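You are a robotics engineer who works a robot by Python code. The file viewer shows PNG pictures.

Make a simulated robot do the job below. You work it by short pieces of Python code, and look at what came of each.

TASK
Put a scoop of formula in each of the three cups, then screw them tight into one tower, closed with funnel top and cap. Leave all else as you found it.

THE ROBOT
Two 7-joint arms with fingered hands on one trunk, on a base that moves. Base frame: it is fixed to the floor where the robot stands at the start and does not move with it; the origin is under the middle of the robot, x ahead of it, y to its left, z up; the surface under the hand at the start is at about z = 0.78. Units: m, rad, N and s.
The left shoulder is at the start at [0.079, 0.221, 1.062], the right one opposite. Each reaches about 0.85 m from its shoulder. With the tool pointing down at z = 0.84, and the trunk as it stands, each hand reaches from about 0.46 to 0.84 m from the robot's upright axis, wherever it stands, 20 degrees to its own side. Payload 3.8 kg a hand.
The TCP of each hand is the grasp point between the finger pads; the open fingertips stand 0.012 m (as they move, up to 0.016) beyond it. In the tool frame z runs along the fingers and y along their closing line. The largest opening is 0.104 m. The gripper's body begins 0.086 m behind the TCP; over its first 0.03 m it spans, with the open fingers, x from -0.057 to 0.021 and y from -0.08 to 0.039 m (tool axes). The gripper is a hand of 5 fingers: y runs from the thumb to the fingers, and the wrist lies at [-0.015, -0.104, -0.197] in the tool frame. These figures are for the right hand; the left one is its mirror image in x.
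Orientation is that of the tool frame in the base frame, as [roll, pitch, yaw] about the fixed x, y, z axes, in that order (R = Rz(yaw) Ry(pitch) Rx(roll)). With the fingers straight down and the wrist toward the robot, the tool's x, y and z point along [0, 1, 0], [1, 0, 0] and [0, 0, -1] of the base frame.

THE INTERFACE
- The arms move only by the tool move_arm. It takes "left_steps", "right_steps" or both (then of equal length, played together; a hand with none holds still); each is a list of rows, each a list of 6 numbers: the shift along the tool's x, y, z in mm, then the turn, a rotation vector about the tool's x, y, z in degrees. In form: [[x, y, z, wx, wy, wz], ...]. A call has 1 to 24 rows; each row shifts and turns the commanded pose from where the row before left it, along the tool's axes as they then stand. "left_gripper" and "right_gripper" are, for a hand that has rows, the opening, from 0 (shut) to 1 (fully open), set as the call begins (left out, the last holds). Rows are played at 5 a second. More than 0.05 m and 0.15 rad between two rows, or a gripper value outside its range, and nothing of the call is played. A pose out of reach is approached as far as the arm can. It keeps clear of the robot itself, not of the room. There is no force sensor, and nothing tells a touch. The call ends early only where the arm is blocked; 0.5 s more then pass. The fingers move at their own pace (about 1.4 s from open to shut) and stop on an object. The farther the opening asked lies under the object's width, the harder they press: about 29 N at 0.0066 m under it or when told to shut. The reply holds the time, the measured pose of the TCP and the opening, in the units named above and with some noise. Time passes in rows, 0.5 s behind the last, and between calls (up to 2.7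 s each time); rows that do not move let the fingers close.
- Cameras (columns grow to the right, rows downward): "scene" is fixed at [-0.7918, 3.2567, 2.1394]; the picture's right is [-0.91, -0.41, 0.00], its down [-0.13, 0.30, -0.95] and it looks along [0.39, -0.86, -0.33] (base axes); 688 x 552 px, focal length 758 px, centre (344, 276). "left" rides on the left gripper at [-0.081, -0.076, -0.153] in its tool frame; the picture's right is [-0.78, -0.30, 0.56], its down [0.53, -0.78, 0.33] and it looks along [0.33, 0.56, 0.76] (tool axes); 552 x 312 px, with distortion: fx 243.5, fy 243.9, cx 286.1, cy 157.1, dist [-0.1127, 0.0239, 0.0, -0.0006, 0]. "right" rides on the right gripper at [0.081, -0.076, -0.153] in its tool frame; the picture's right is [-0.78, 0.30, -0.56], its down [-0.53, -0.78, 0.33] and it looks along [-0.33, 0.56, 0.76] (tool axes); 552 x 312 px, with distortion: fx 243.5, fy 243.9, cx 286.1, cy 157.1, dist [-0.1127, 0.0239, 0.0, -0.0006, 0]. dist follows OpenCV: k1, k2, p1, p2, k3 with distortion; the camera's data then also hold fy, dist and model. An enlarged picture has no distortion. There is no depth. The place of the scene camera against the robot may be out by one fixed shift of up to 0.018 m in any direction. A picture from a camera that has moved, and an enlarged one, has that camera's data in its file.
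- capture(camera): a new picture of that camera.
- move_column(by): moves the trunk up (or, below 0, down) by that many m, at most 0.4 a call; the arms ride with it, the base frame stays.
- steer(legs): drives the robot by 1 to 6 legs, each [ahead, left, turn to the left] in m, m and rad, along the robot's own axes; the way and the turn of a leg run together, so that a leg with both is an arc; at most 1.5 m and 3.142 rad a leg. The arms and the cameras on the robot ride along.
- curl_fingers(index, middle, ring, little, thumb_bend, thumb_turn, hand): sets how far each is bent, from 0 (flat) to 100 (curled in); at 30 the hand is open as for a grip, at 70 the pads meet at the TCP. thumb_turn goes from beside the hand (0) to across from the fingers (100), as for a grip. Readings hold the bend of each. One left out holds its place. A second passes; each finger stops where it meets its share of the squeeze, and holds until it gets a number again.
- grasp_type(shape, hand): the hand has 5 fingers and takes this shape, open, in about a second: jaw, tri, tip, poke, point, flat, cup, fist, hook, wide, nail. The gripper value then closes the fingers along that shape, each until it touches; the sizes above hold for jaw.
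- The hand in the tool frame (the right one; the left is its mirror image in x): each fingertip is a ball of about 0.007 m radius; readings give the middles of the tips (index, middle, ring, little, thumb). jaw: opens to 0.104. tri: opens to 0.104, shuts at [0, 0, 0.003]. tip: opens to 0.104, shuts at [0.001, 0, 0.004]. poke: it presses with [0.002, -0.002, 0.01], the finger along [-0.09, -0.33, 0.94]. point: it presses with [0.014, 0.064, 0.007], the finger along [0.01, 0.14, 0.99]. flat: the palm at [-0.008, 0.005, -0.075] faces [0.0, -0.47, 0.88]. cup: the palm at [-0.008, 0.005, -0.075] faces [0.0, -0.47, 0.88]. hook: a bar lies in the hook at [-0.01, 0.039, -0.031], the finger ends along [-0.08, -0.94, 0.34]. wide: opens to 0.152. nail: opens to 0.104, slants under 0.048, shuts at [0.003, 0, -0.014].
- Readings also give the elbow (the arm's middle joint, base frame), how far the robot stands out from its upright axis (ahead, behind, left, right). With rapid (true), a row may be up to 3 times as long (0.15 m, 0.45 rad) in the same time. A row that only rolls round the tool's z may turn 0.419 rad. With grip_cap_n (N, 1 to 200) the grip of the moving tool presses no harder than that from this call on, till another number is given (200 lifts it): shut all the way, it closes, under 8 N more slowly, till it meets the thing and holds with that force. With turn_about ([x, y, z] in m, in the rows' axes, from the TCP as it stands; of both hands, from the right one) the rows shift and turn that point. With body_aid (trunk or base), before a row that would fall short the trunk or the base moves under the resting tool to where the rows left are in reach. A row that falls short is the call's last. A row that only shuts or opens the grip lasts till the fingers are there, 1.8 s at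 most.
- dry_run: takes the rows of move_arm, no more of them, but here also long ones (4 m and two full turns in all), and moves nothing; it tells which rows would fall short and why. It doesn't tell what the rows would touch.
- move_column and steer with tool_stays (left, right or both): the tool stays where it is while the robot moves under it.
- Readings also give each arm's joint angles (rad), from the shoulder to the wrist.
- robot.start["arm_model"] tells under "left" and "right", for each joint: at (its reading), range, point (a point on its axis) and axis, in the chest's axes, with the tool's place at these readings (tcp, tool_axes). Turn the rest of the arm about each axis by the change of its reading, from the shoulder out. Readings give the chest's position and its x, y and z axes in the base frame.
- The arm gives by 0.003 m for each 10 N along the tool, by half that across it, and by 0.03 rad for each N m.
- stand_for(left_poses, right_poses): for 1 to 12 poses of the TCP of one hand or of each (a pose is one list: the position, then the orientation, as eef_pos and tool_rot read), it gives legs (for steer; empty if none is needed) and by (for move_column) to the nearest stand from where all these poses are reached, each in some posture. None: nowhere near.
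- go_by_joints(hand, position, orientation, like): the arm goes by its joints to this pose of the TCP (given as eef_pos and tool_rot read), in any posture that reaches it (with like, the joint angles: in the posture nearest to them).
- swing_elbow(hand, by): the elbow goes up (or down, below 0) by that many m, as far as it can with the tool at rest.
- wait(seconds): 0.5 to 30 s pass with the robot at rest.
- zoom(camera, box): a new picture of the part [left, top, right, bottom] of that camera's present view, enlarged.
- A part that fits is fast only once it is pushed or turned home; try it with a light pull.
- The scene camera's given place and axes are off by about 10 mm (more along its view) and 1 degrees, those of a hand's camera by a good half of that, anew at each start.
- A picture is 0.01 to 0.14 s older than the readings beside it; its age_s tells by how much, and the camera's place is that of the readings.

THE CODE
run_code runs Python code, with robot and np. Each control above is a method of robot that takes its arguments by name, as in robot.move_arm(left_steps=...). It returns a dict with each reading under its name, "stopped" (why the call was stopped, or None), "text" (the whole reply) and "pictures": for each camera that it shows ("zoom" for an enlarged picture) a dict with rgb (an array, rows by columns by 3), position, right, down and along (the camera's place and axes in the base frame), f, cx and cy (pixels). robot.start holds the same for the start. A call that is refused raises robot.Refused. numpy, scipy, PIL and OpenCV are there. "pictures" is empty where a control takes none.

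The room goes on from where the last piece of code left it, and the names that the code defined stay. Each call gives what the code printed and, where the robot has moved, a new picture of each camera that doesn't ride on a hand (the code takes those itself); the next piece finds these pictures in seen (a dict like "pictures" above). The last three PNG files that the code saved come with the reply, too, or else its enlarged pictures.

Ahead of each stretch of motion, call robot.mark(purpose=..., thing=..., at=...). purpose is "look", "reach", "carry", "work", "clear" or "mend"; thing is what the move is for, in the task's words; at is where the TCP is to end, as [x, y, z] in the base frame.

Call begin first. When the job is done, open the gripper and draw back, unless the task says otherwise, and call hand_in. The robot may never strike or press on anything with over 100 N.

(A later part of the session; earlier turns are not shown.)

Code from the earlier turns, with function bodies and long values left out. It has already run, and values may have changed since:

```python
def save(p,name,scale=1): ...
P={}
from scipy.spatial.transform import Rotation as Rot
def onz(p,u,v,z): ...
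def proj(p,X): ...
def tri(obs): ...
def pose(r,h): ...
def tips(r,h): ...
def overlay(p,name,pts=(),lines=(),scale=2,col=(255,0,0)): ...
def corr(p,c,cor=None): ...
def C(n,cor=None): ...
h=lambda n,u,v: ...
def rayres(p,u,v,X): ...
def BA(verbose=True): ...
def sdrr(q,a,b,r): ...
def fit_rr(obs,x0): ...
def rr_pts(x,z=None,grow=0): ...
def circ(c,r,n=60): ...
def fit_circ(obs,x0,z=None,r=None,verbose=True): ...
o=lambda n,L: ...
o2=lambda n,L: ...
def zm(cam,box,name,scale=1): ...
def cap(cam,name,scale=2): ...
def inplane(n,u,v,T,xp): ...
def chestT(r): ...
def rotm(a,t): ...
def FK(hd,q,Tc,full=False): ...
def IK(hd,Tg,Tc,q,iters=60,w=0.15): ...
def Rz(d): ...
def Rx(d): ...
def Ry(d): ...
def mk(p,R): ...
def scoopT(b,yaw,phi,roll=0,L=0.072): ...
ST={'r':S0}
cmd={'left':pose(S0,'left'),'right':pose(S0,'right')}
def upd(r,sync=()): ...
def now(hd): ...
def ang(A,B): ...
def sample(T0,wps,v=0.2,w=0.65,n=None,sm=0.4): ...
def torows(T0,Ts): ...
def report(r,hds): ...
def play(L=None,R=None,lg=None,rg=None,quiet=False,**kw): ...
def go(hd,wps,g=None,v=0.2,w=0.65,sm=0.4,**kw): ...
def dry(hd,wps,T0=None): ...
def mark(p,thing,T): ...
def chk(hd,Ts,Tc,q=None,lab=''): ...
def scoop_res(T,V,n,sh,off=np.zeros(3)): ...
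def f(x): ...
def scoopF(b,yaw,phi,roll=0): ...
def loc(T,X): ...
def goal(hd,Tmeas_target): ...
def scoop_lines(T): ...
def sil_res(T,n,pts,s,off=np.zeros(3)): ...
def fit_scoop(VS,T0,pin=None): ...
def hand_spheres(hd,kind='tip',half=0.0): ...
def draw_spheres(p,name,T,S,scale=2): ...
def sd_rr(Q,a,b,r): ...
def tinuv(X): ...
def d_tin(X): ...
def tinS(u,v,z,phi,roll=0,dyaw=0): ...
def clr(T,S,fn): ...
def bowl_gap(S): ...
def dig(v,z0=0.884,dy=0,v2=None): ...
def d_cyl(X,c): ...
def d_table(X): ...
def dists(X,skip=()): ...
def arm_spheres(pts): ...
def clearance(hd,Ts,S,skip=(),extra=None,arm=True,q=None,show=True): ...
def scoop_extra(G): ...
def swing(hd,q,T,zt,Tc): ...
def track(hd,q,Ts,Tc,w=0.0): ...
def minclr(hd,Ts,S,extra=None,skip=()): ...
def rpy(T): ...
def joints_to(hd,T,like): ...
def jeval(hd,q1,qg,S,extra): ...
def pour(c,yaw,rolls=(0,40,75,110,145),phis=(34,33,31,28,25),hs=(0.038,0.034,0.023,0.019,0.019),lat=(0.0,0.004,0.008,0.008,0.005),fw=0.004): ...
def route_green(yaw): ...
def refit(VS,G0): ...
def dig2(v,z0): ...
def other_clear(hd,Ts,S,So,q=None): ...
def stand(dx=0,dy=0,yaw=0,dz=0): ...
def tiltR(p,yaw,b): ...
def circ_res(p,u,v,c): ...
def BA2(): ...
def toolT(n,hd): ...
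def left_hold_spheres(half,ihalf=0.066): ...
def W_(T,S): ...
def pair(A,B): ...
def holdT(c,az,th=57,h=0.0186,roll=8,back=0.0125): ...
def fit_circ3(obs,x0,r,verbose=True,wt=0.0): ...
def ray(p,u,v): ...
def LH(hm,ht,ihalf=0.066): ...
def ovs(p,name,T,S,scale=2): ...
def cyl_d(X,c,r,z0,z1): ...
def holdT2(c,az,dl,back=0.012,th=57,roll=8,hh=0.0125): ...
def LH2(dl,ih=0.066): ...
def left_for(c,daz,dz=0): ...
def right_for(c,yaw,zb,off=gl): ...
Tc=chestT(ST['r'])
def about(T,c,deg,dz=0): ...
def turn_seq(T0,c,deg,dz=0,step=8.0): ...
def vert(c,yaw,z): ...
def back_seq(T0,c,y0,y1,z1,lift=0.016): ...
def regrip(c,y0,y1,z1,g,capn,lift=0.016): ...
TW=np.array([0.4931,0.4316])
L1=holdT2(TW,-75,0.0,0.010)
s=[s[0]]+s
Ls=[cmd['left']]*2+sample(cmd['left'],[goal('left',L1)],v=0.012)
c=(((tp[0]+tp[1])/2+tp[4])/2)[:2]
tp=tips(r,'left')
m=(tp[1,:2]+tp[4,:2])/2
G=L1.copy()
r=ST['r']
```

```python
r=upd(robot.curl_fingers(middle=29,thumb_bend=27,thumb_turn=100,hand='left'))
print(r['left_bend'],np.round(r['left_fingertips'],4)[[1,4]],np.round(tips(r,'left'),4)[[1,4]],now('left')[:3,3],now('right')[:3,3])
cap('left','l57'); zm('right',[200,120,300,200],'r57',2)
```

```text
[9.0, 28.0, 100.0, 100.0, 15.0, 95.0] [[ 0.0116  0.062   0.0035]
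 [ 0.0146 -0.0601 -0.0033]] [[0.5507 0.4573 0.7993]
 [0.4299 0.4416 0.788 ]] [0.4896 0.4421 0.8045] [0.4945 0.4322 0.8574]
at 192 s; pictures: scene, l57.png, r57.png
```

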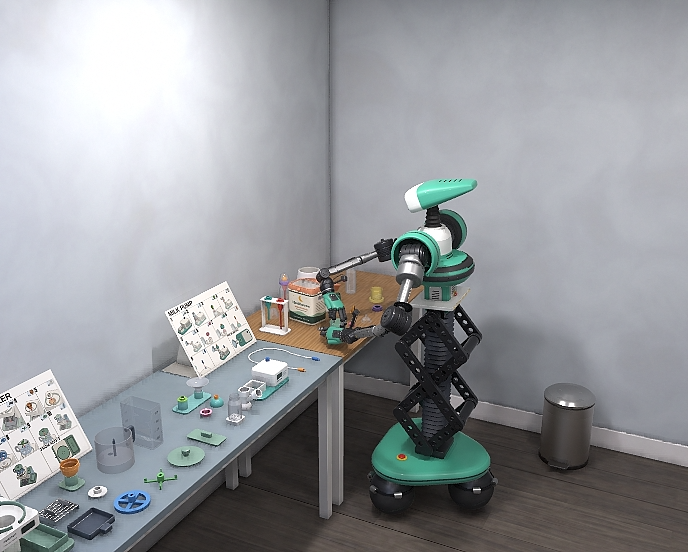

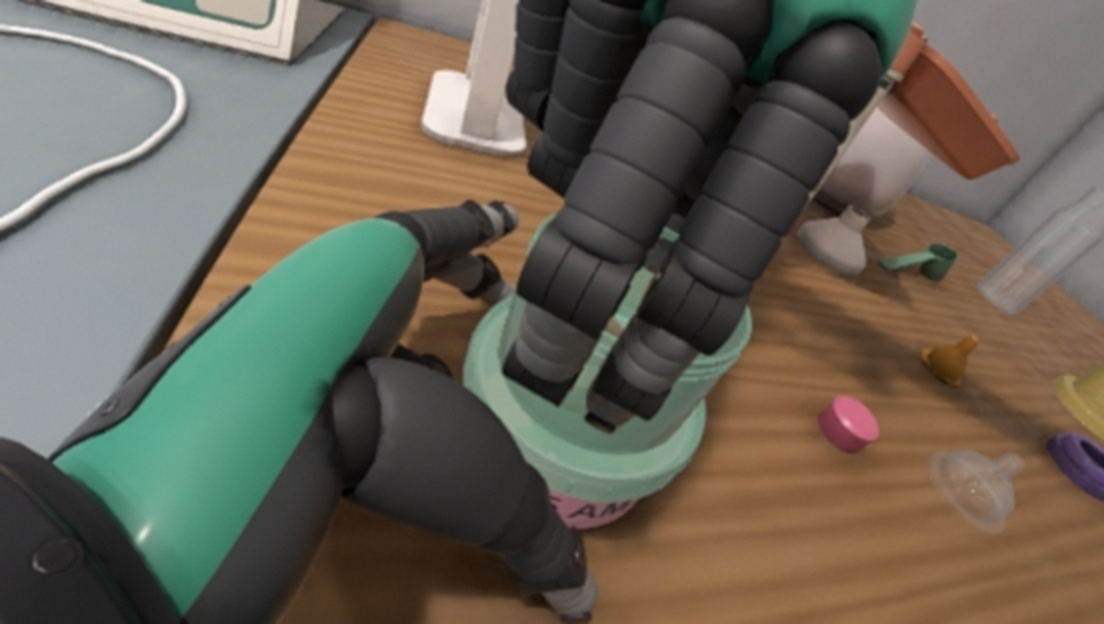

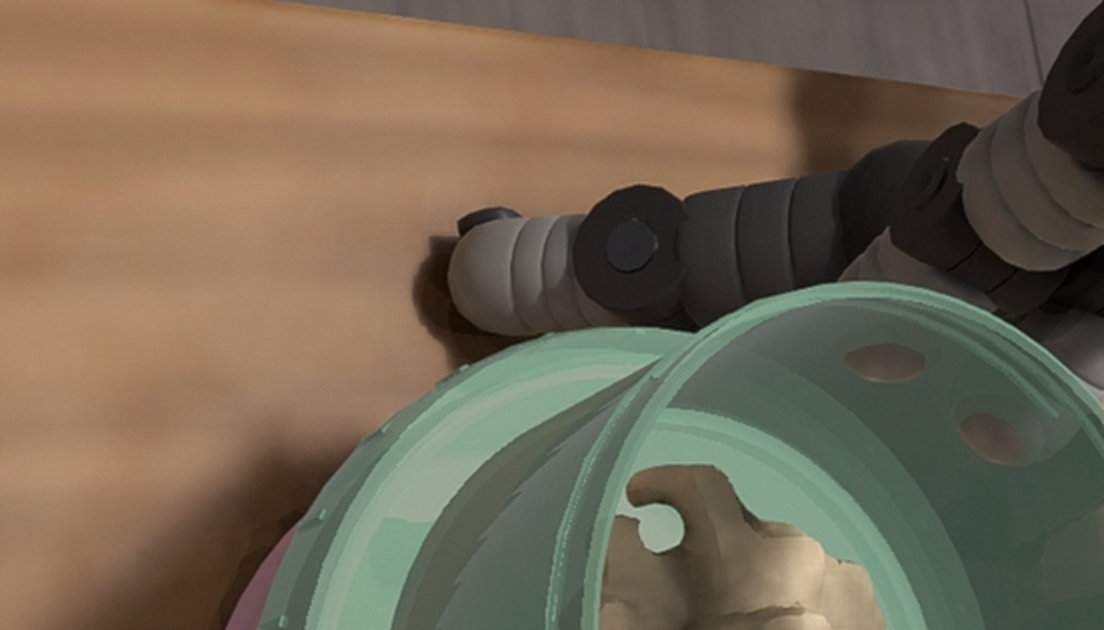

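```python
r=upd(robot.curl_fingers(thumb_bend=8,thumb_turn=90,hand='left'))
print(r['left_bend'],np.round(r['left_fingertips'],4)[[1,4]],np.round(tips(r,'left'),4)[[1,4]],now('left')[:3,3],now('right')[:3,3])
cap('left','l58')
```

```text
[9.0, 28.0, 100.0, 100.0, 10.0, 90.0] [[ 0.0116  0.062   0.0035]
 [-0.015  -0.0766 -0.0058]] [[0.5492 0.4559 0.7979]
 [0.4121 0.4234 0.8095]] [0.488  0.441  0.8025] [0.4946 0.4323 0.8577]
at 193 s; pictures: scene, l58.png
```

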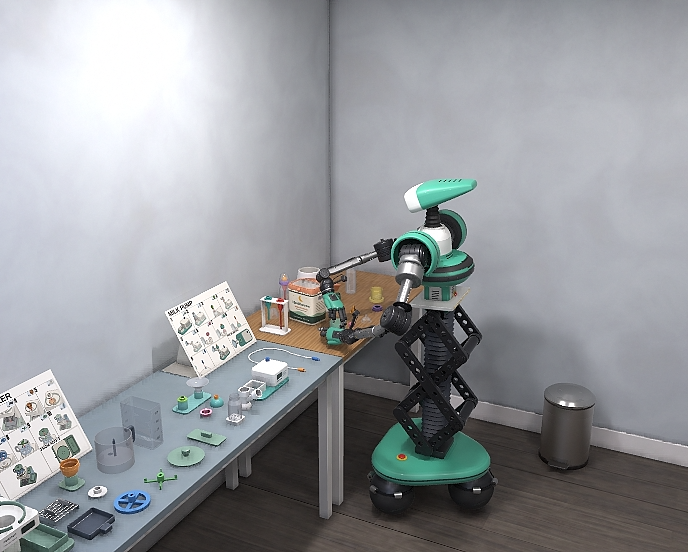

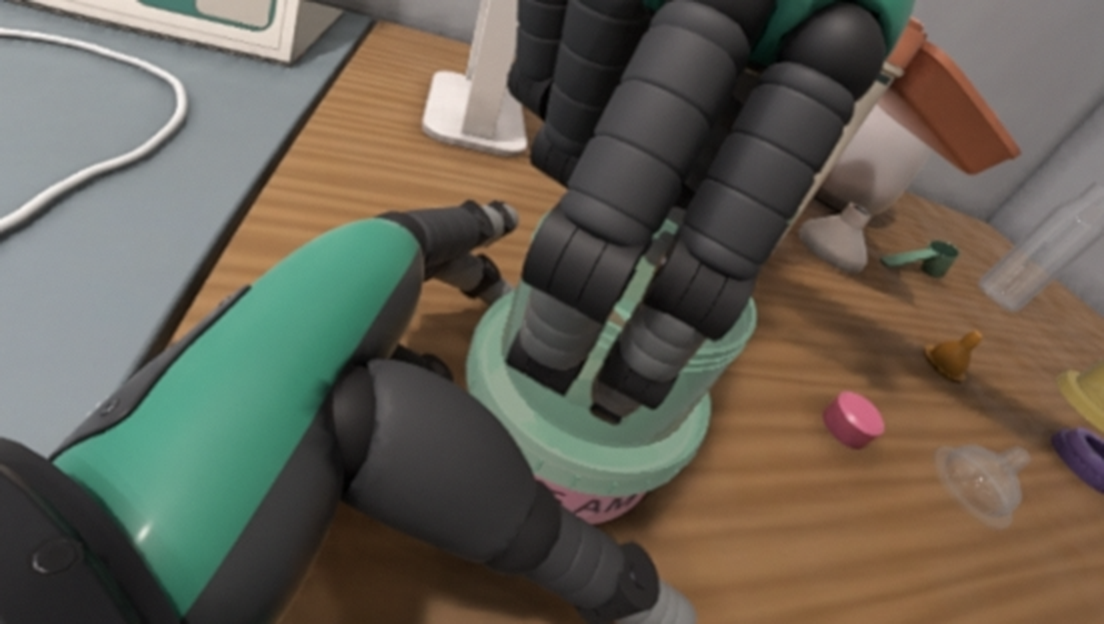

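```python
TW=np.array([0.4936,0.4325])
for dz,adv in ((0,0),(-0.0013,0),(-0.0013,-0.002)):
    T=now('left').copy(); T[2,3]+=dz; T[:2,3]+=adv*np.array([0.259,-0.966])
    c=loc(T,np.r_[TW,0.793]); S=LH(c[1]+0.046-0.007,0.046-c[1]-0.007,0.077); X=W_(T,S); d=cyl_d(X,TW,0.044,0.812,0.824)
    m=(X[0,:2]+X[56,:2])/2
    print(dz,adv,c,'mid %.1f thumb %.1f'%(d[:15].min()*1e3,d[56:71].min()*1e3),X[[0,56],2],(TW-m)@np.array([0.259,-0.966]))
```

```text
0 0 [0.0031 0.0029 0.0133] mid 2.6 thumb 1.2 [0.7967 0.796 ] 0.009465202423354207
-0.0013 0 [0.0021 0.003  0.0126] mid 3.2 thumb 1.6 [0.7954 0.7947] 0.009453938980463624
-0.0013 -0.002 [0.001  0.0032 0.0142] mid 4.2 thumb 2.5 [0.7954 0.7948] 0.011442505487359728
at 193 s; pictures: none, as the robot has not moved
```

```python
mark('work','green cup on pink cup',now('left'))
r=upd(robot.curl_fingers(middle=35,thumb_bend=36,thumb_turn=100,hand='left'))
print(r['left_bend'],np.round(r['left_fingertips'],4)[[1,4]],np.round(tips(r,'left'),4)[[1,4]])
if tips(r,'left')[[1,4],2].min()>0.7915:
    r=upd(robot.curl_fingers(middle=70,thumb_bend=50,hand='left'))
    print(r['left_bend'],np.round(r['left_fingertips'],4)[[1,4]],np.round(tips(r,'left'),4)[[1,4]],now('left')[:3,3])
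zm('left',[225,110,375,270],'l59',2)
zm('right',[160,150,340,300],'r59',2)
tp=tips(r,'right'); print((((tp[0]+tp[1])/2+tp[4])/2),now('right')[:3,3])
```

```text
[9.0, 35.0, 100.0, 100.0, 39.0, 97.0] [[ 0.0114  0.0536  0.0038]
 [ 0.0004 -0.0524  0.0031]] [[0.5411 0.454  0.797 ]
 [0.4375 0.4292 0.7946]]
[9.0, 36.0, 100.0, 100.0, 53.0, 99.0] [[ 0.0153  0.0499  0.0093]
 [ 0.0005 -0.0358  0.0038]] [[0.5376 0.4501 0.789 ]
 [0.4527 0.431  0.7944]] [0.4869 0.4402 0.801 ]
[0.4982 0.4328 0.8535] [0.4977 0.4324 0.857 ]
at 196 s; pictures: scene, l59.png, r59.png
```

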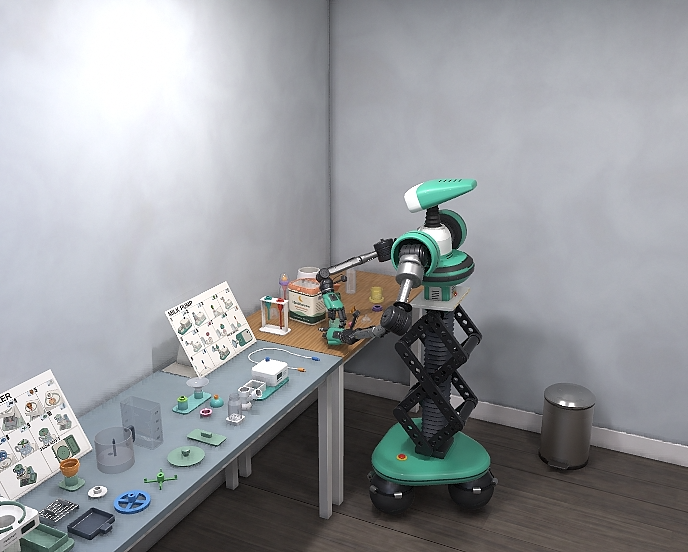

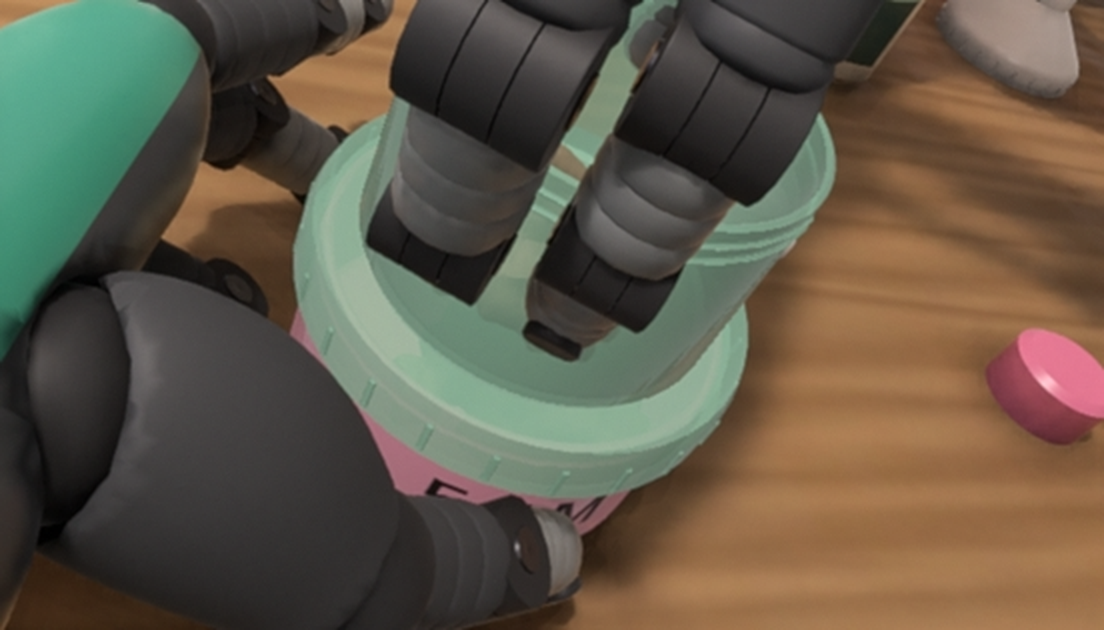

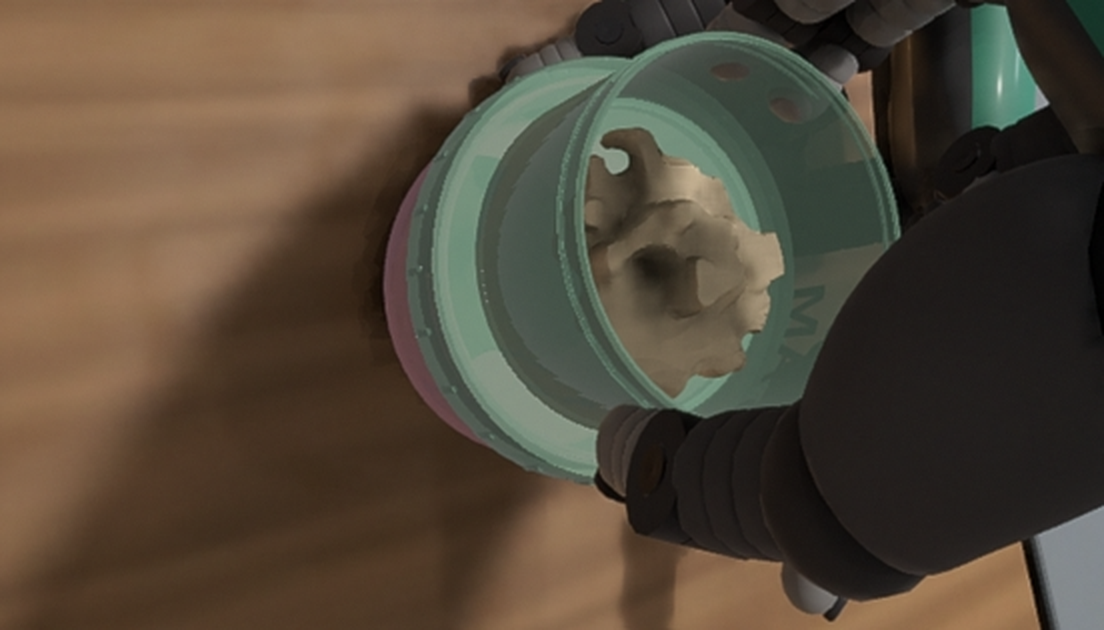

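```python
TW=np.array([0.4985,0.4322])
def stroke(c,y0,y1,z0,z1,step=8.0,blend=3):
    T0=cmd['right']; n=int(np.ceil(abs(y1-y0)/step))+1; s=np.r_[0.5,np.ones(n-2),0.5]; s=np.cumsum(s)/s.sum()
    off=T0[:3,3]-np.r_[c,z0]; out=[]
    for i,k in enumerate(s):
        T=vert(c,y0+(y1-y0)*k,z0+(z1-z0)*k); T[:3,3]+=off*max(0,1-(i+1)/blend); out.append(T)
    return out
def look(n):
    r=ST['r']; print('L',r['left_bend'],np.round(r['left_fingertips'],4)[[1,4]].tolist(),np.round(tips(r,'left'),4)[[1,4]].tolist()); print('R',np.round(r['right_fingertips'],4)[[0,1,4]].tolist())
    zm('left',LB,'l'+n,2); zm('right',RB,'r'+n,2)
LB=[225,110,375,270]; RB=[160,150,340,300]
mark('work','green cup on pink cup',vert(TW,75,0.856))
play(R=stroke(TW,145,75,0.8565,0.856))
look('60')
```

```text
right t 197.9 pos [0.5007 0.4324 0.8564] err mm [2.2 0.2 0.4] rot err [-0.3 -0.1  0.5] w 0.0588 q [ 1.26  0.29 -1.69  1.56  1.2  -0.72  0.02] elb [0.38 0.03 1.14]
L [9.0, 34.0, 100.0, 100.0, 58.0, 100.0] [[0.0163, 0.0526, 0.0087], [0.0025, -0.0333, 0.0037]] [[0.5411, 0.4519, 0.7899], [0.4561, 0.4331, 0.794]]
R [[0.0089, 0.0375, 0.0041], [-0.0086, 0.0389, 0.0043], [-0.0004, -0.0397, 0.0032]]
at 198 s; pictures: scene, l60.png, r60.png
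```

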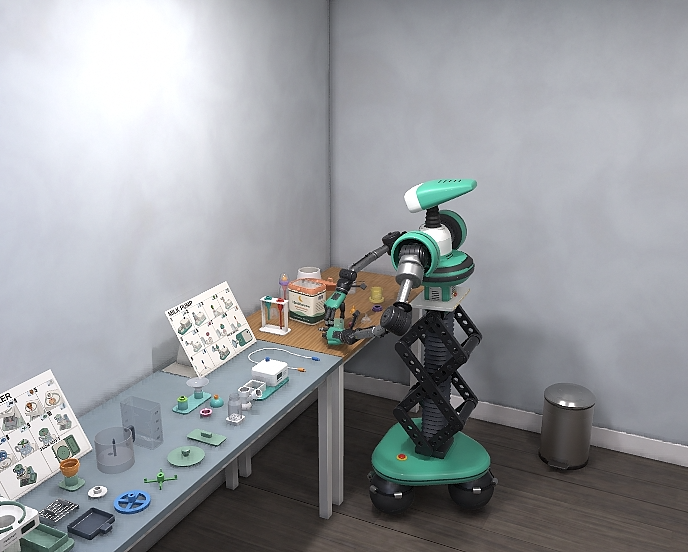

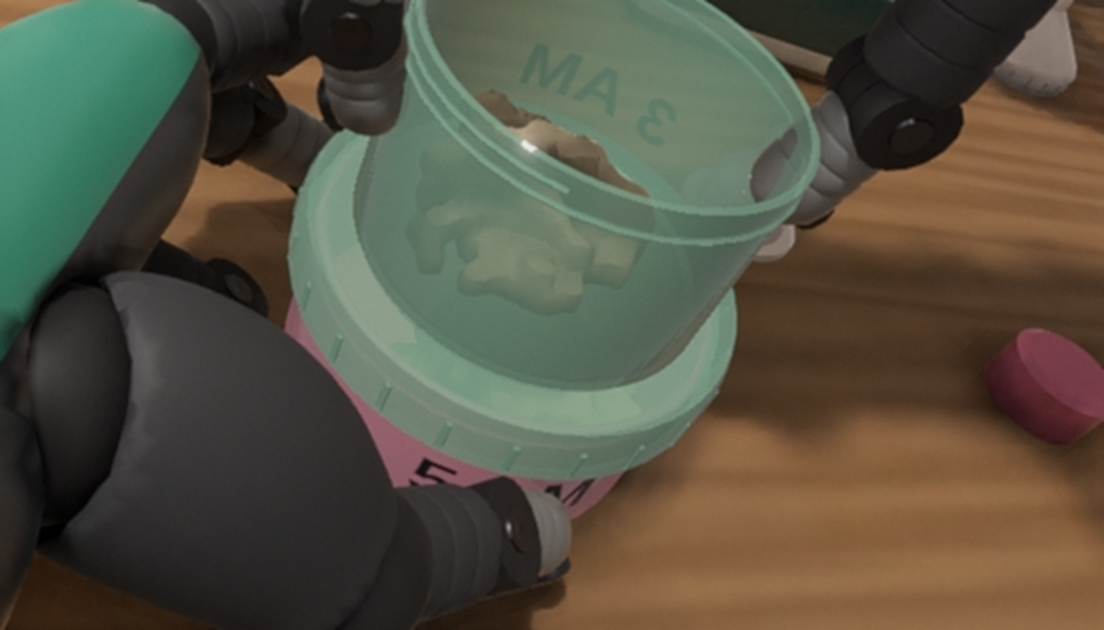

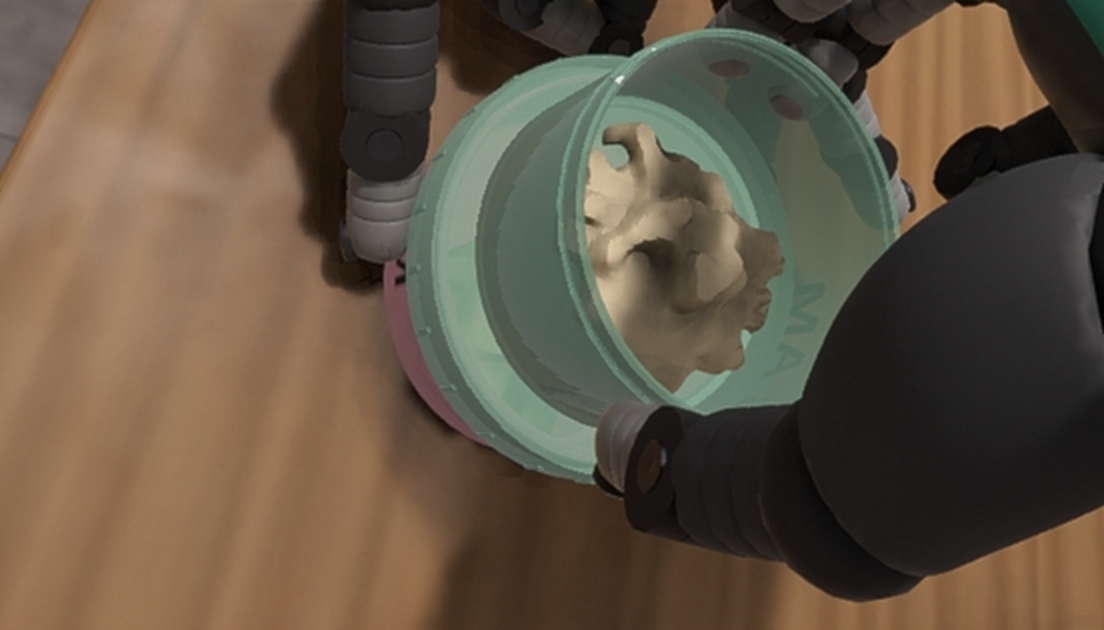

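```python
TW=np.array([0.5005,0.4320])
mark('work','green cup on pink cup',vert(TW,-15,0.855))
play(R=stroke(TW,75,-15,0.856,0.8552))
look('61')
```

```text
right t 201.0 pos [0.5007 0.4342 0.8553] err mm [0.2 2.2 0.1] rot err [0.2 0.  0.7] w 0.0578 q [ 0.97 -0.02 -1.52  1.5   0.28 -1.69  1.71] elb [0.35 0.12 1.07]
L [9.0, 36.0, 100.0, 100.0, 49.0, 100.0] [[0.0163, 0.0482, 0.01], [0.0062, -0.0382, 0.0032]] [[0.5405, 0.4502, 0.7901], [0.4547, 0.4346, 0.7919]]
R [[0.0095, 0.0367, 0.0044], [-0.0086, 0.0386, 0.004], [-0.0018, -0.0395, 0.003]]
at 202 s; pictures: scene, l61.png, r61.png
```

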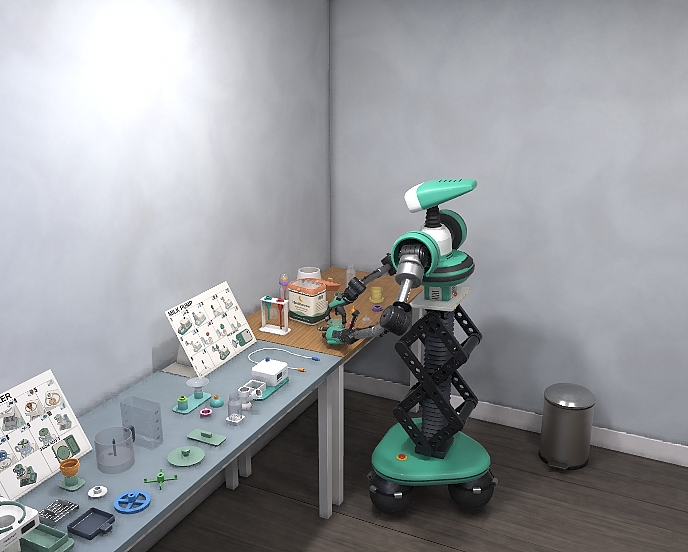

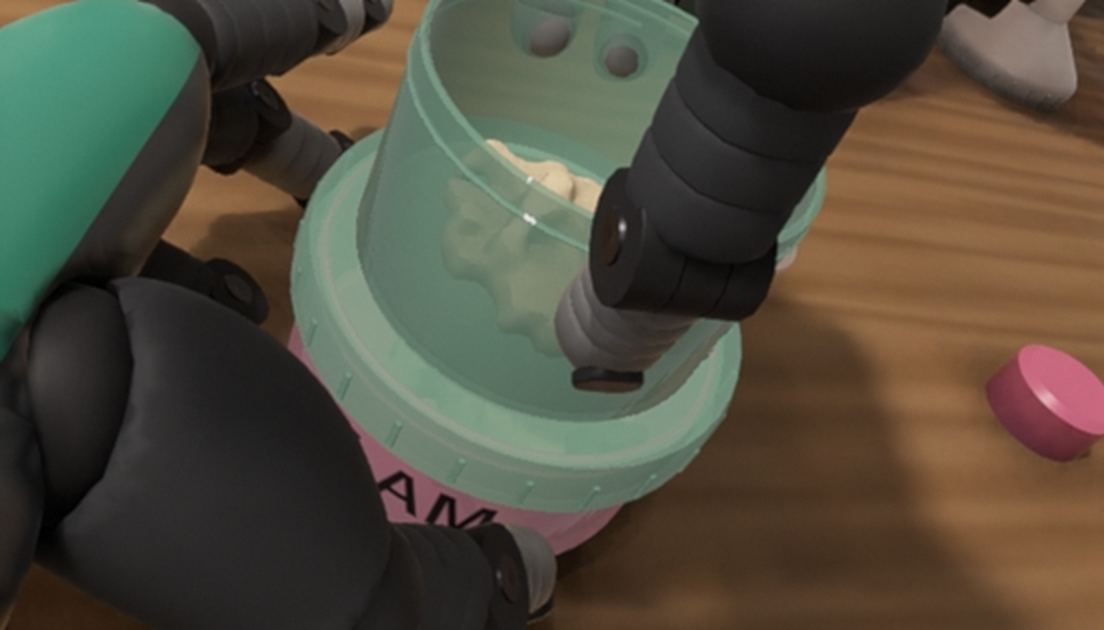

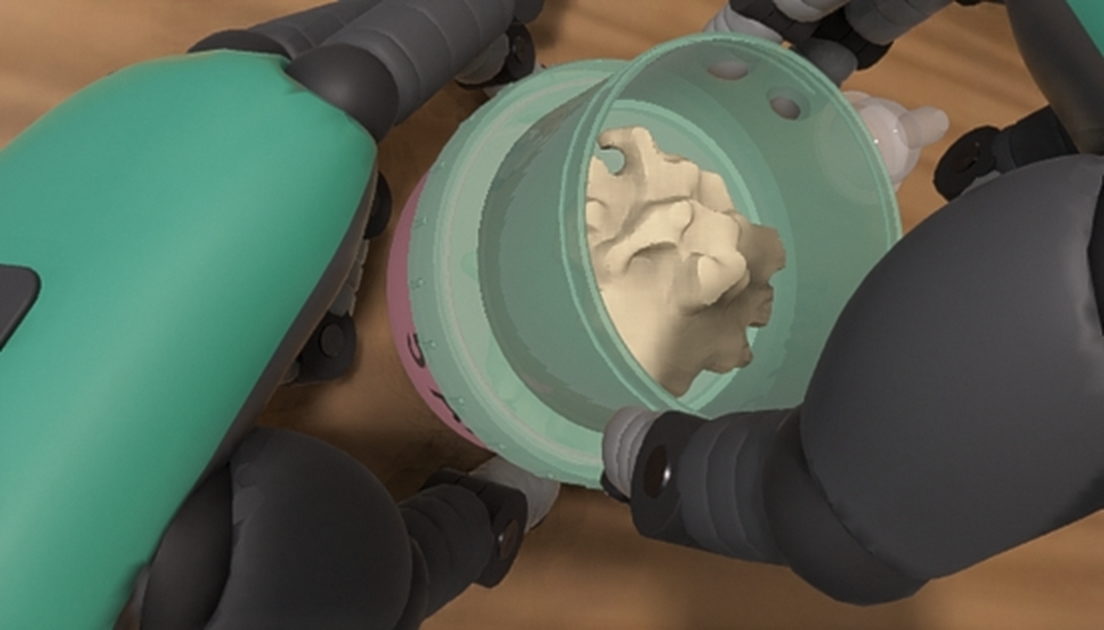

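```python
for hd in ('left','right'):
    E=now(hd)[:3,:3]@cmd[hd][:3,:3].T; print(hd,np.degrees(Rot.from_matrix(E).as_rotvec()),(now(hd)[:3,3]-cmd[hd][:3,3])*1e3)
def camR(n): p=P[n]; return np.array([p['right'],p['down'],p['along']]).T
for a,b in (('l59','l60'),('l60','l61'),('l53','l54'),('l50','l51'),('l51','l52')):
    print(a,b,np.degrees(Rot.from_matrix(camR(b)@camR(a).T).as_rotvec()),(np.array(P[b]['position'])-P[a]['position'])*1e3)
def az_on(n,u,v,c,r):
    o_,d=ray(C(n),u/2,v/2); a=d[:2]@d[:2]; b=2*d[:2]@(o_[:2]-c); cc=(o_[:2]-c)@(o_[:2]-c)-r*r; D=b*b-4*a*cc
    out=[]
    for s in (-1,1):
        t=(-b+s*np.sqrt(max(D,0)))/(2*a); X=o_+t*d; out.append((round(float(np.degrees(np.arctan2(X[1]-c[1],X[0]-c[0]))),1),round(float(X[2]),4)))
    return out
print('M right top',az_on('l50',628,505,np.array([0.487,0.4365]),0.0395)[0],az_on('l60',590,482,np.array([0.5005,0.4322]),0.0395)[0],az_on('l61',497,512,np.array([0.5005,0.434]),0.0395)[0])
```

```text
left [-0.3416 -0.2074 -0.2103] [1.8 1.2 1.5]
right [0.1894 0.0449 0.7452] [0.2 2.2 0.1]
l59 l60 [ 0.0174 -0.172  -0.108 ] [ 0.9 -1.   0.6]
l60 l61 [-0.3464 -0.0831  0.0988] [1.9 1.6 2. ]
l53 l54 [ 0.0368  0.0737 -0.0301] [-0.2  0.  -0.7]
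l50 l51 [ 0.038   0.1827 -0.0038] [ 0.8 -0.8 -0.1]
l51 l52 [-0.1614 -0.3272  0.0434] [ 0.   1.6 -0.7]
M right top (-158.7, 0.8048) (-162.7, 0.8009) (172.5, 0.7998)
at 202 s; pictures: none, as the robot has not moved
```

```python
zm('left',[260,200,340,255],'l62a',2)
TW=np.array([0.5006,0.4330])
mark('work','green cup on pink cup',vert(TW,-29,0.851))
s=[vert(TW,-15,0.8532),vert(TW,-15.5,0.851),vert(TW,-19,0.851),vert(TW,-24,0.851),vert(TW,-29,0.851)]
play(R=s,rg=0.0,grip_cap_n=29)
for hd in ('left','right'):
    E=now(hd)[:3,:3]@cmd[hd][:3,:3].T; print(hd,np.degrees(Rot.from_matrix(E).as_rotvec()),(now(hd)[:3,3]-cmd[hd][:3,3])*1e3)
zm('left',[260,200,340,255],'l62b',2)
zm('right',RB,'r62',2)
r=ST['r']; print(np.round(r['left_fingertips'],4)[[1,4]],np.round(r['right_fingertips'],4)[[0,1,4]])
```

```text
right t 203.1 pos [0.4992 0.4351 0.8544] err mm [-1.4  2.1  3.4] rot err [0.2 0.2 1.3] w 0.0539 q [ 0.98 -0.12 -1.52  1.38  0.32 -1.8   1.89] elb [0.35 0.15 1.07]
left [-0.2845 -0.2387 -0.3346] [1.3 1.1 1.5]
right [0.2258 0.1771 1.2808] [-1.4  2.1  3.4]
[[ 0.0163  0.0493  0.01  ]
 [ 0.0064 -0.038   0.003 ]] [[ 0.0095  0.0367  0.0044]
 [-0.0096  0.0379  0.0037]
 [-0.0029 -0.0389  0.0027]]
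at 203 s; pictures: scene, l62a.png, l62b.png, r62.png
```

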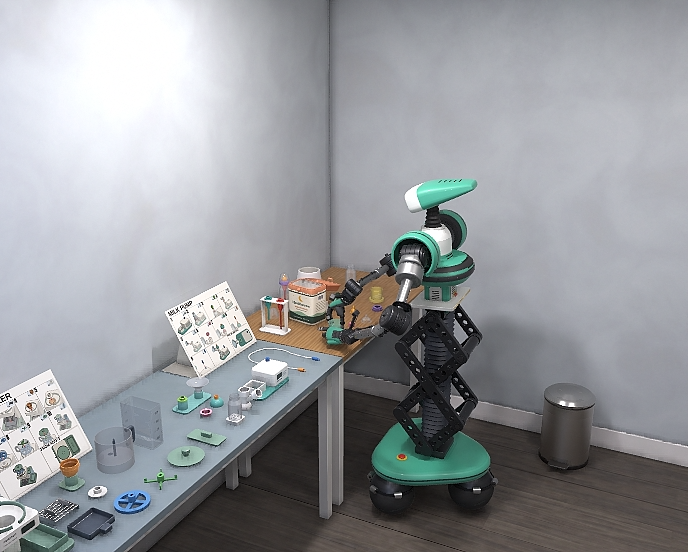

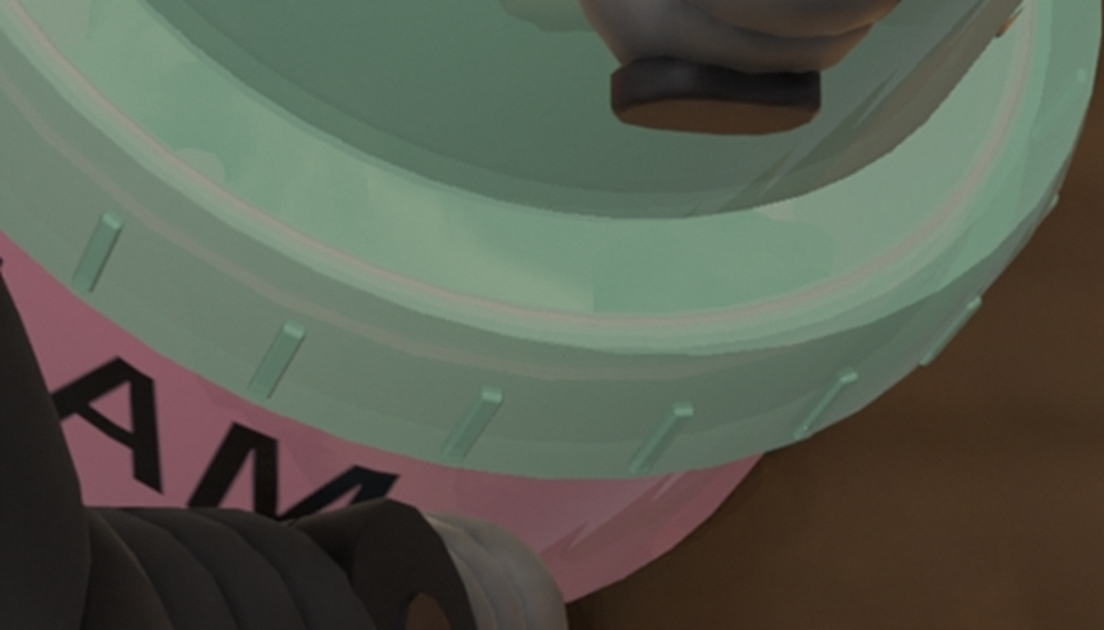

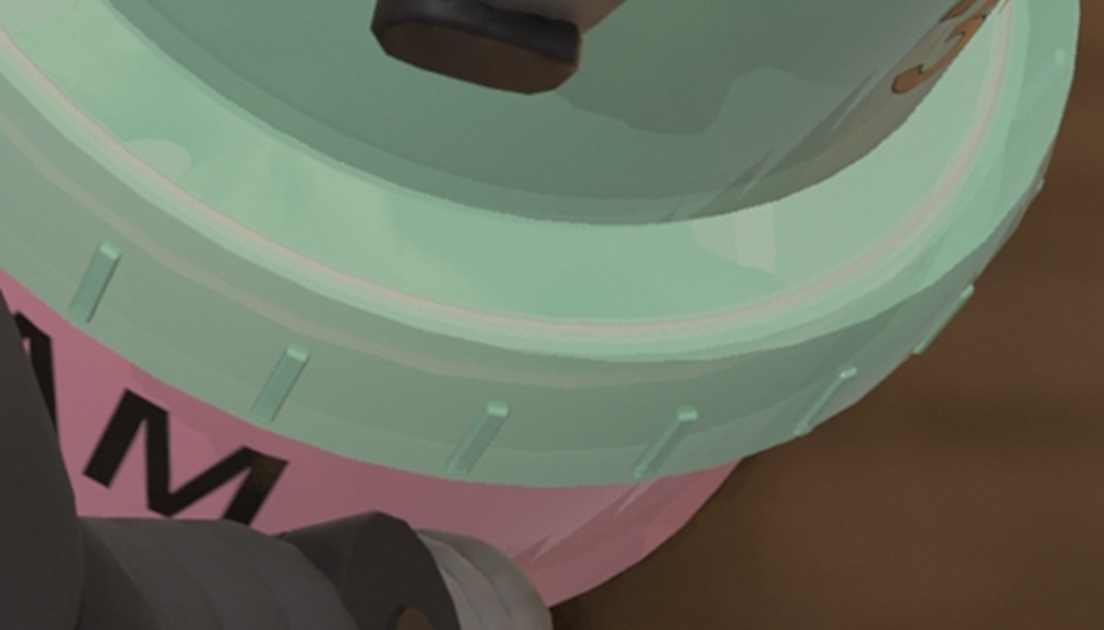

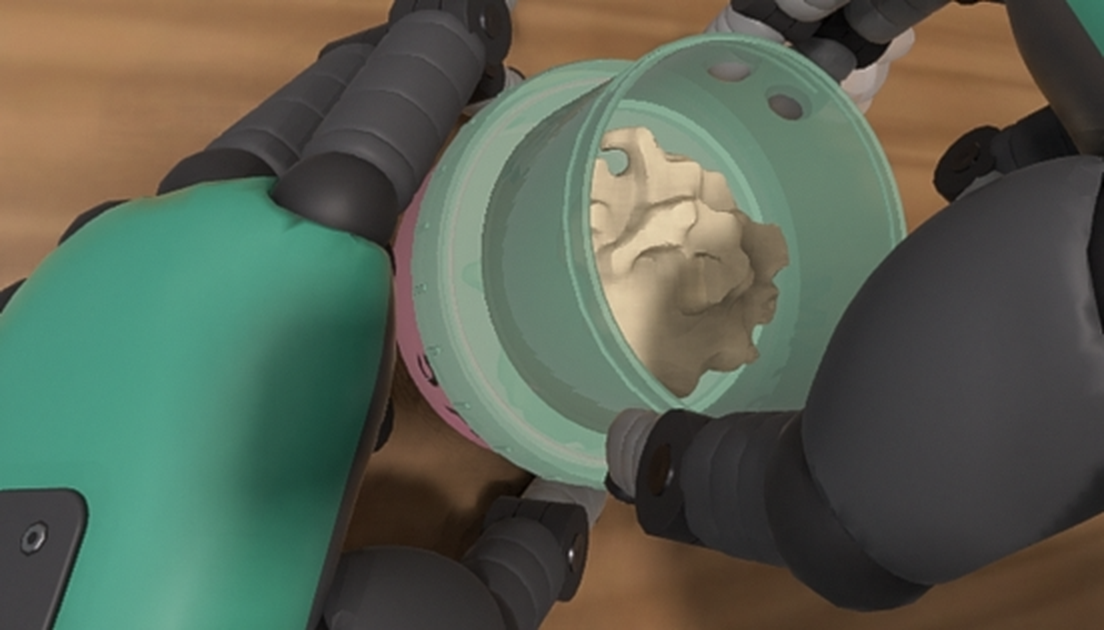

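```python
def fitc(n,pts,z,r): return fit_circ(o2(n,pts),[0.5,0.434,z,r],z=z,r=r,verbose=False)[:2]
ca=fitc('l62a',[(5,235),(130,335),(270,410),(420,459),(570,478),(700,470),(850,415)],0.8115,0.044)
cb=fitc('l62b',[(5,272),(130,365),(270,431),(420,474),(560,486),(700,470),(850,403)],0.8115,0.044); print(ca,cb)
for n,c,ribs,lab in (('l62a',ca,[(112,217),(294,327),(491,393),(683,409)],[(398,475),(233,423),(118,357)]),('l62b',cb,[(110,247),(297,351),(497,407),(686,412)],[(287,460),(127,390),(15,311)])):
    print(n,[az_on(n,u,v,c,0.0445)[0] for u,v in ribs],[az_on(n,u,v,c,0.0398)[0] for u,v in lab])
```

```text
[0.4992 0.4323] [0.4971 0.4355]
l62a [(137.7, 0.8202), (152.6, 0.8202), (167.4, 0.8202), (-177.8, 0.8203)] [(168.2, 0.8026), (153.1, 0.8026), (141.7, 0.8027)]
l62b [(140.8, 0.8203), (155.6, 0.8201), (170.3, 0.8201), (-175.2, 0.8204)] [(160.9, 0.8029), (146.0, 0.8027), (134.3, 0.8026)]
at 203 s; pictures: none, as the robot has not moved
```

```python
X=W_(now('left'),LH2(0.006,0.077))
print([pair(W_(vert(TW,y,0.850),hand_spheres('right','tri',0.031)),X) for y in (-29,-35,-42)])
Q=track('right',np.array(ST['r']['right_joint angles']),[vert(TW,y,0.848) for y in (-29,-35,-42)],Tc); print(Q.round(2))
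qL=np.array(ST['r']['left_joint angles']); _,_,_,ptsL=IK('left',now('left'),Tc,qL,iters=2,w=0); AL=arm_spheres(ptsL)
for y,q in zip((-29,-35,-42),Q):
    _,_,_,pts=IK('right',vert(TW,y,0.848),Tc,q[:7],iters=2,w=0); A=np.r_[arm_spheres(pts),W_(vert(TW,y,0.848),hand_spheres('right','tri',0.031))]
    print(y,pair(A,np.r_[AL,X]),pair(A[-20:],np.r_[AL,X[-12:]]))
zm('scene',[300,270,385,355],'s62',2)
```

```text
['17(46,66)', '16(46,66)', '17(46,66)']
[[ 0.97 -0.13 -1.52  1.35  0.31 -1.79  1.91  1.07  0.  ]
 [ 0.96 -0.17 -1.5   1.29  0.3  -1.84  1.97  1.07  0.  ]
 [ 0.95 -0.22 -1.47  1.21  0.3  -1.89  2.05  1.07  0.  ]]
-29 16(55,75) 38(13,20)
-35 15(55,75) 35(13,20)
-42 16(55,75) 34(13,20)
at 203 s; pictures: s62.png
```

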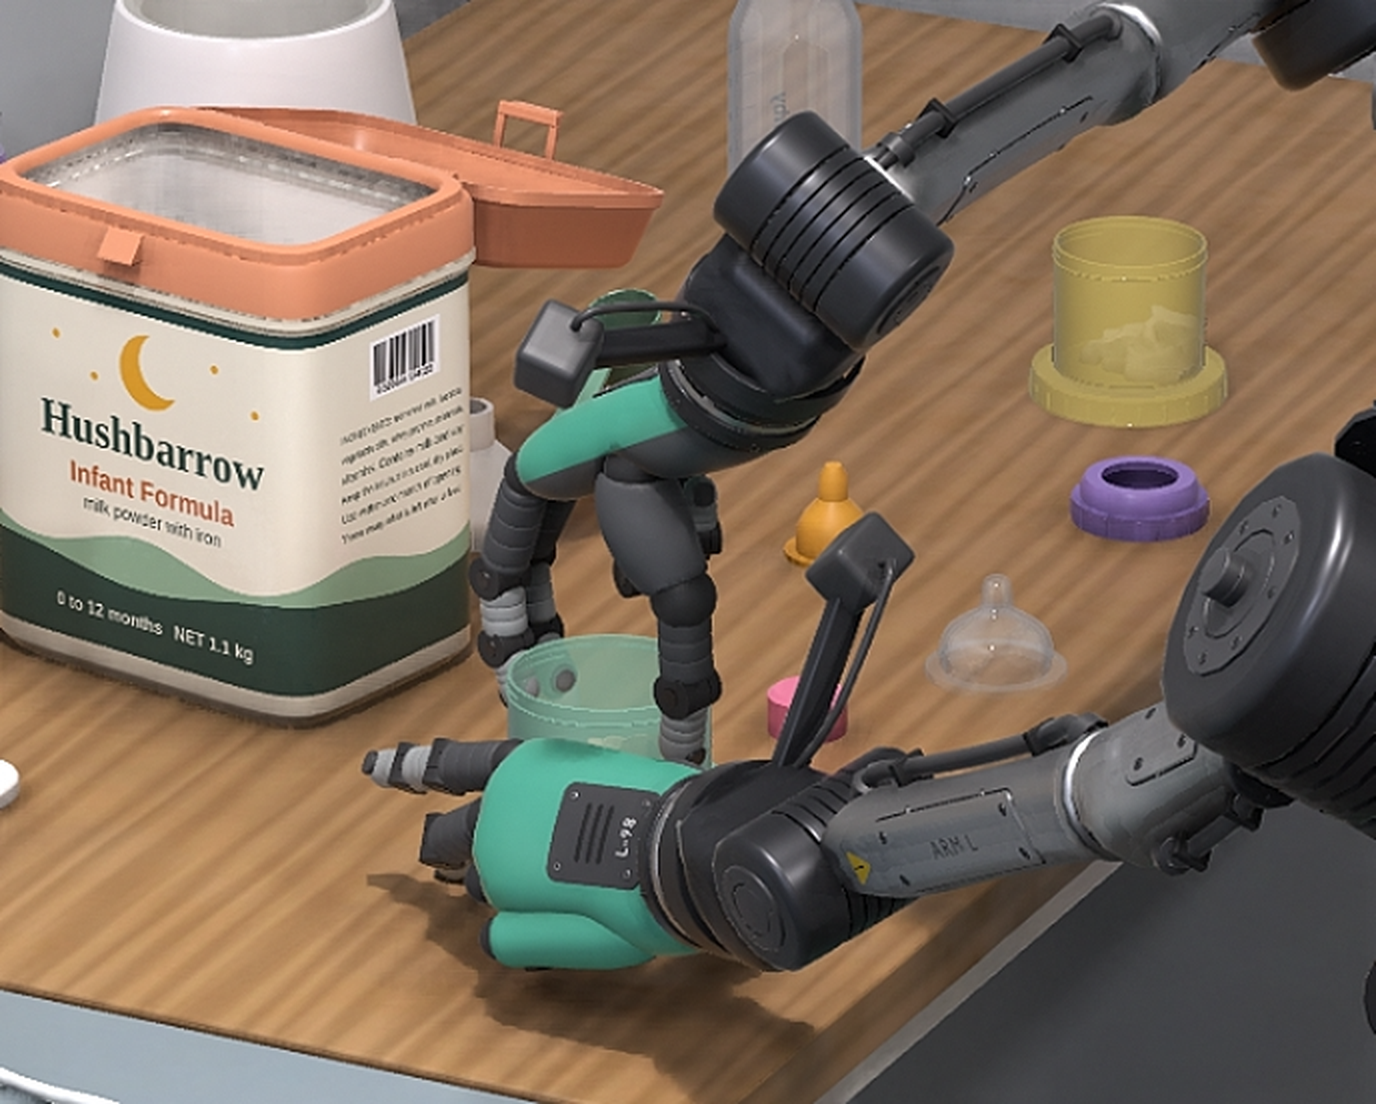

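```python
TW=np.array([0.4995,0.4340])
mark('work','green cup on pink cup',vert(TW,-42,0.847))
s=[vert(TW,-29,0.849),vert(TW,-29.5,0.847),vert(TW,-33,0.847),vert(TW,-38,0.847),vert(TW,-42,0.847)]
play(R=s)
def twist():
    for hd in ('left','right'):
        E=now(hd)[:3,:3]@cmd[hd][:3,:3].T; print(hd,np.degrees(Rot.from_matrix(E).as_rotvec()),(now(hd)[:3,3]-cmd[hd][:3,3])*1e3)
twist()
zm('left',[260,200,340,255],'l63',2)
zm('right',RB,'r63',2)
r=ST['r']; print(np.round(r['left_fingertips'],4)[[1,4]],np.round(r['right_fingertips'],4)[[0,1,4]])
```

```text
right t 204.7 pos [0.4991 0.4367 0.8543] err mm [-0.4  2.7  7.3] rot err [ 0.2 -0.3  1.3] w 0.0532 q [ 1.   -0.21 -1.52  1.24  0.38 -1.87  2.08] elb [0.34 0.17 1.08]
left [-0.1697 -0.2706 -0.2299] [0.4 2.2 2.4]
right [ 0.2357 -0.2525  1.3316] [-0.4  2.7  7.3]
[[ 0.0158  0.0481  0.0084]
 [ 0.0069 -0.039   0.001 ]] [[ 0.0111  0.0371  0.0042]
 [-0.0078  0.0401  0.0025]
 [-0.0098 -0.0366  0.0022]]
at 205 s; pictures: scene, l63.png, r63.png
```

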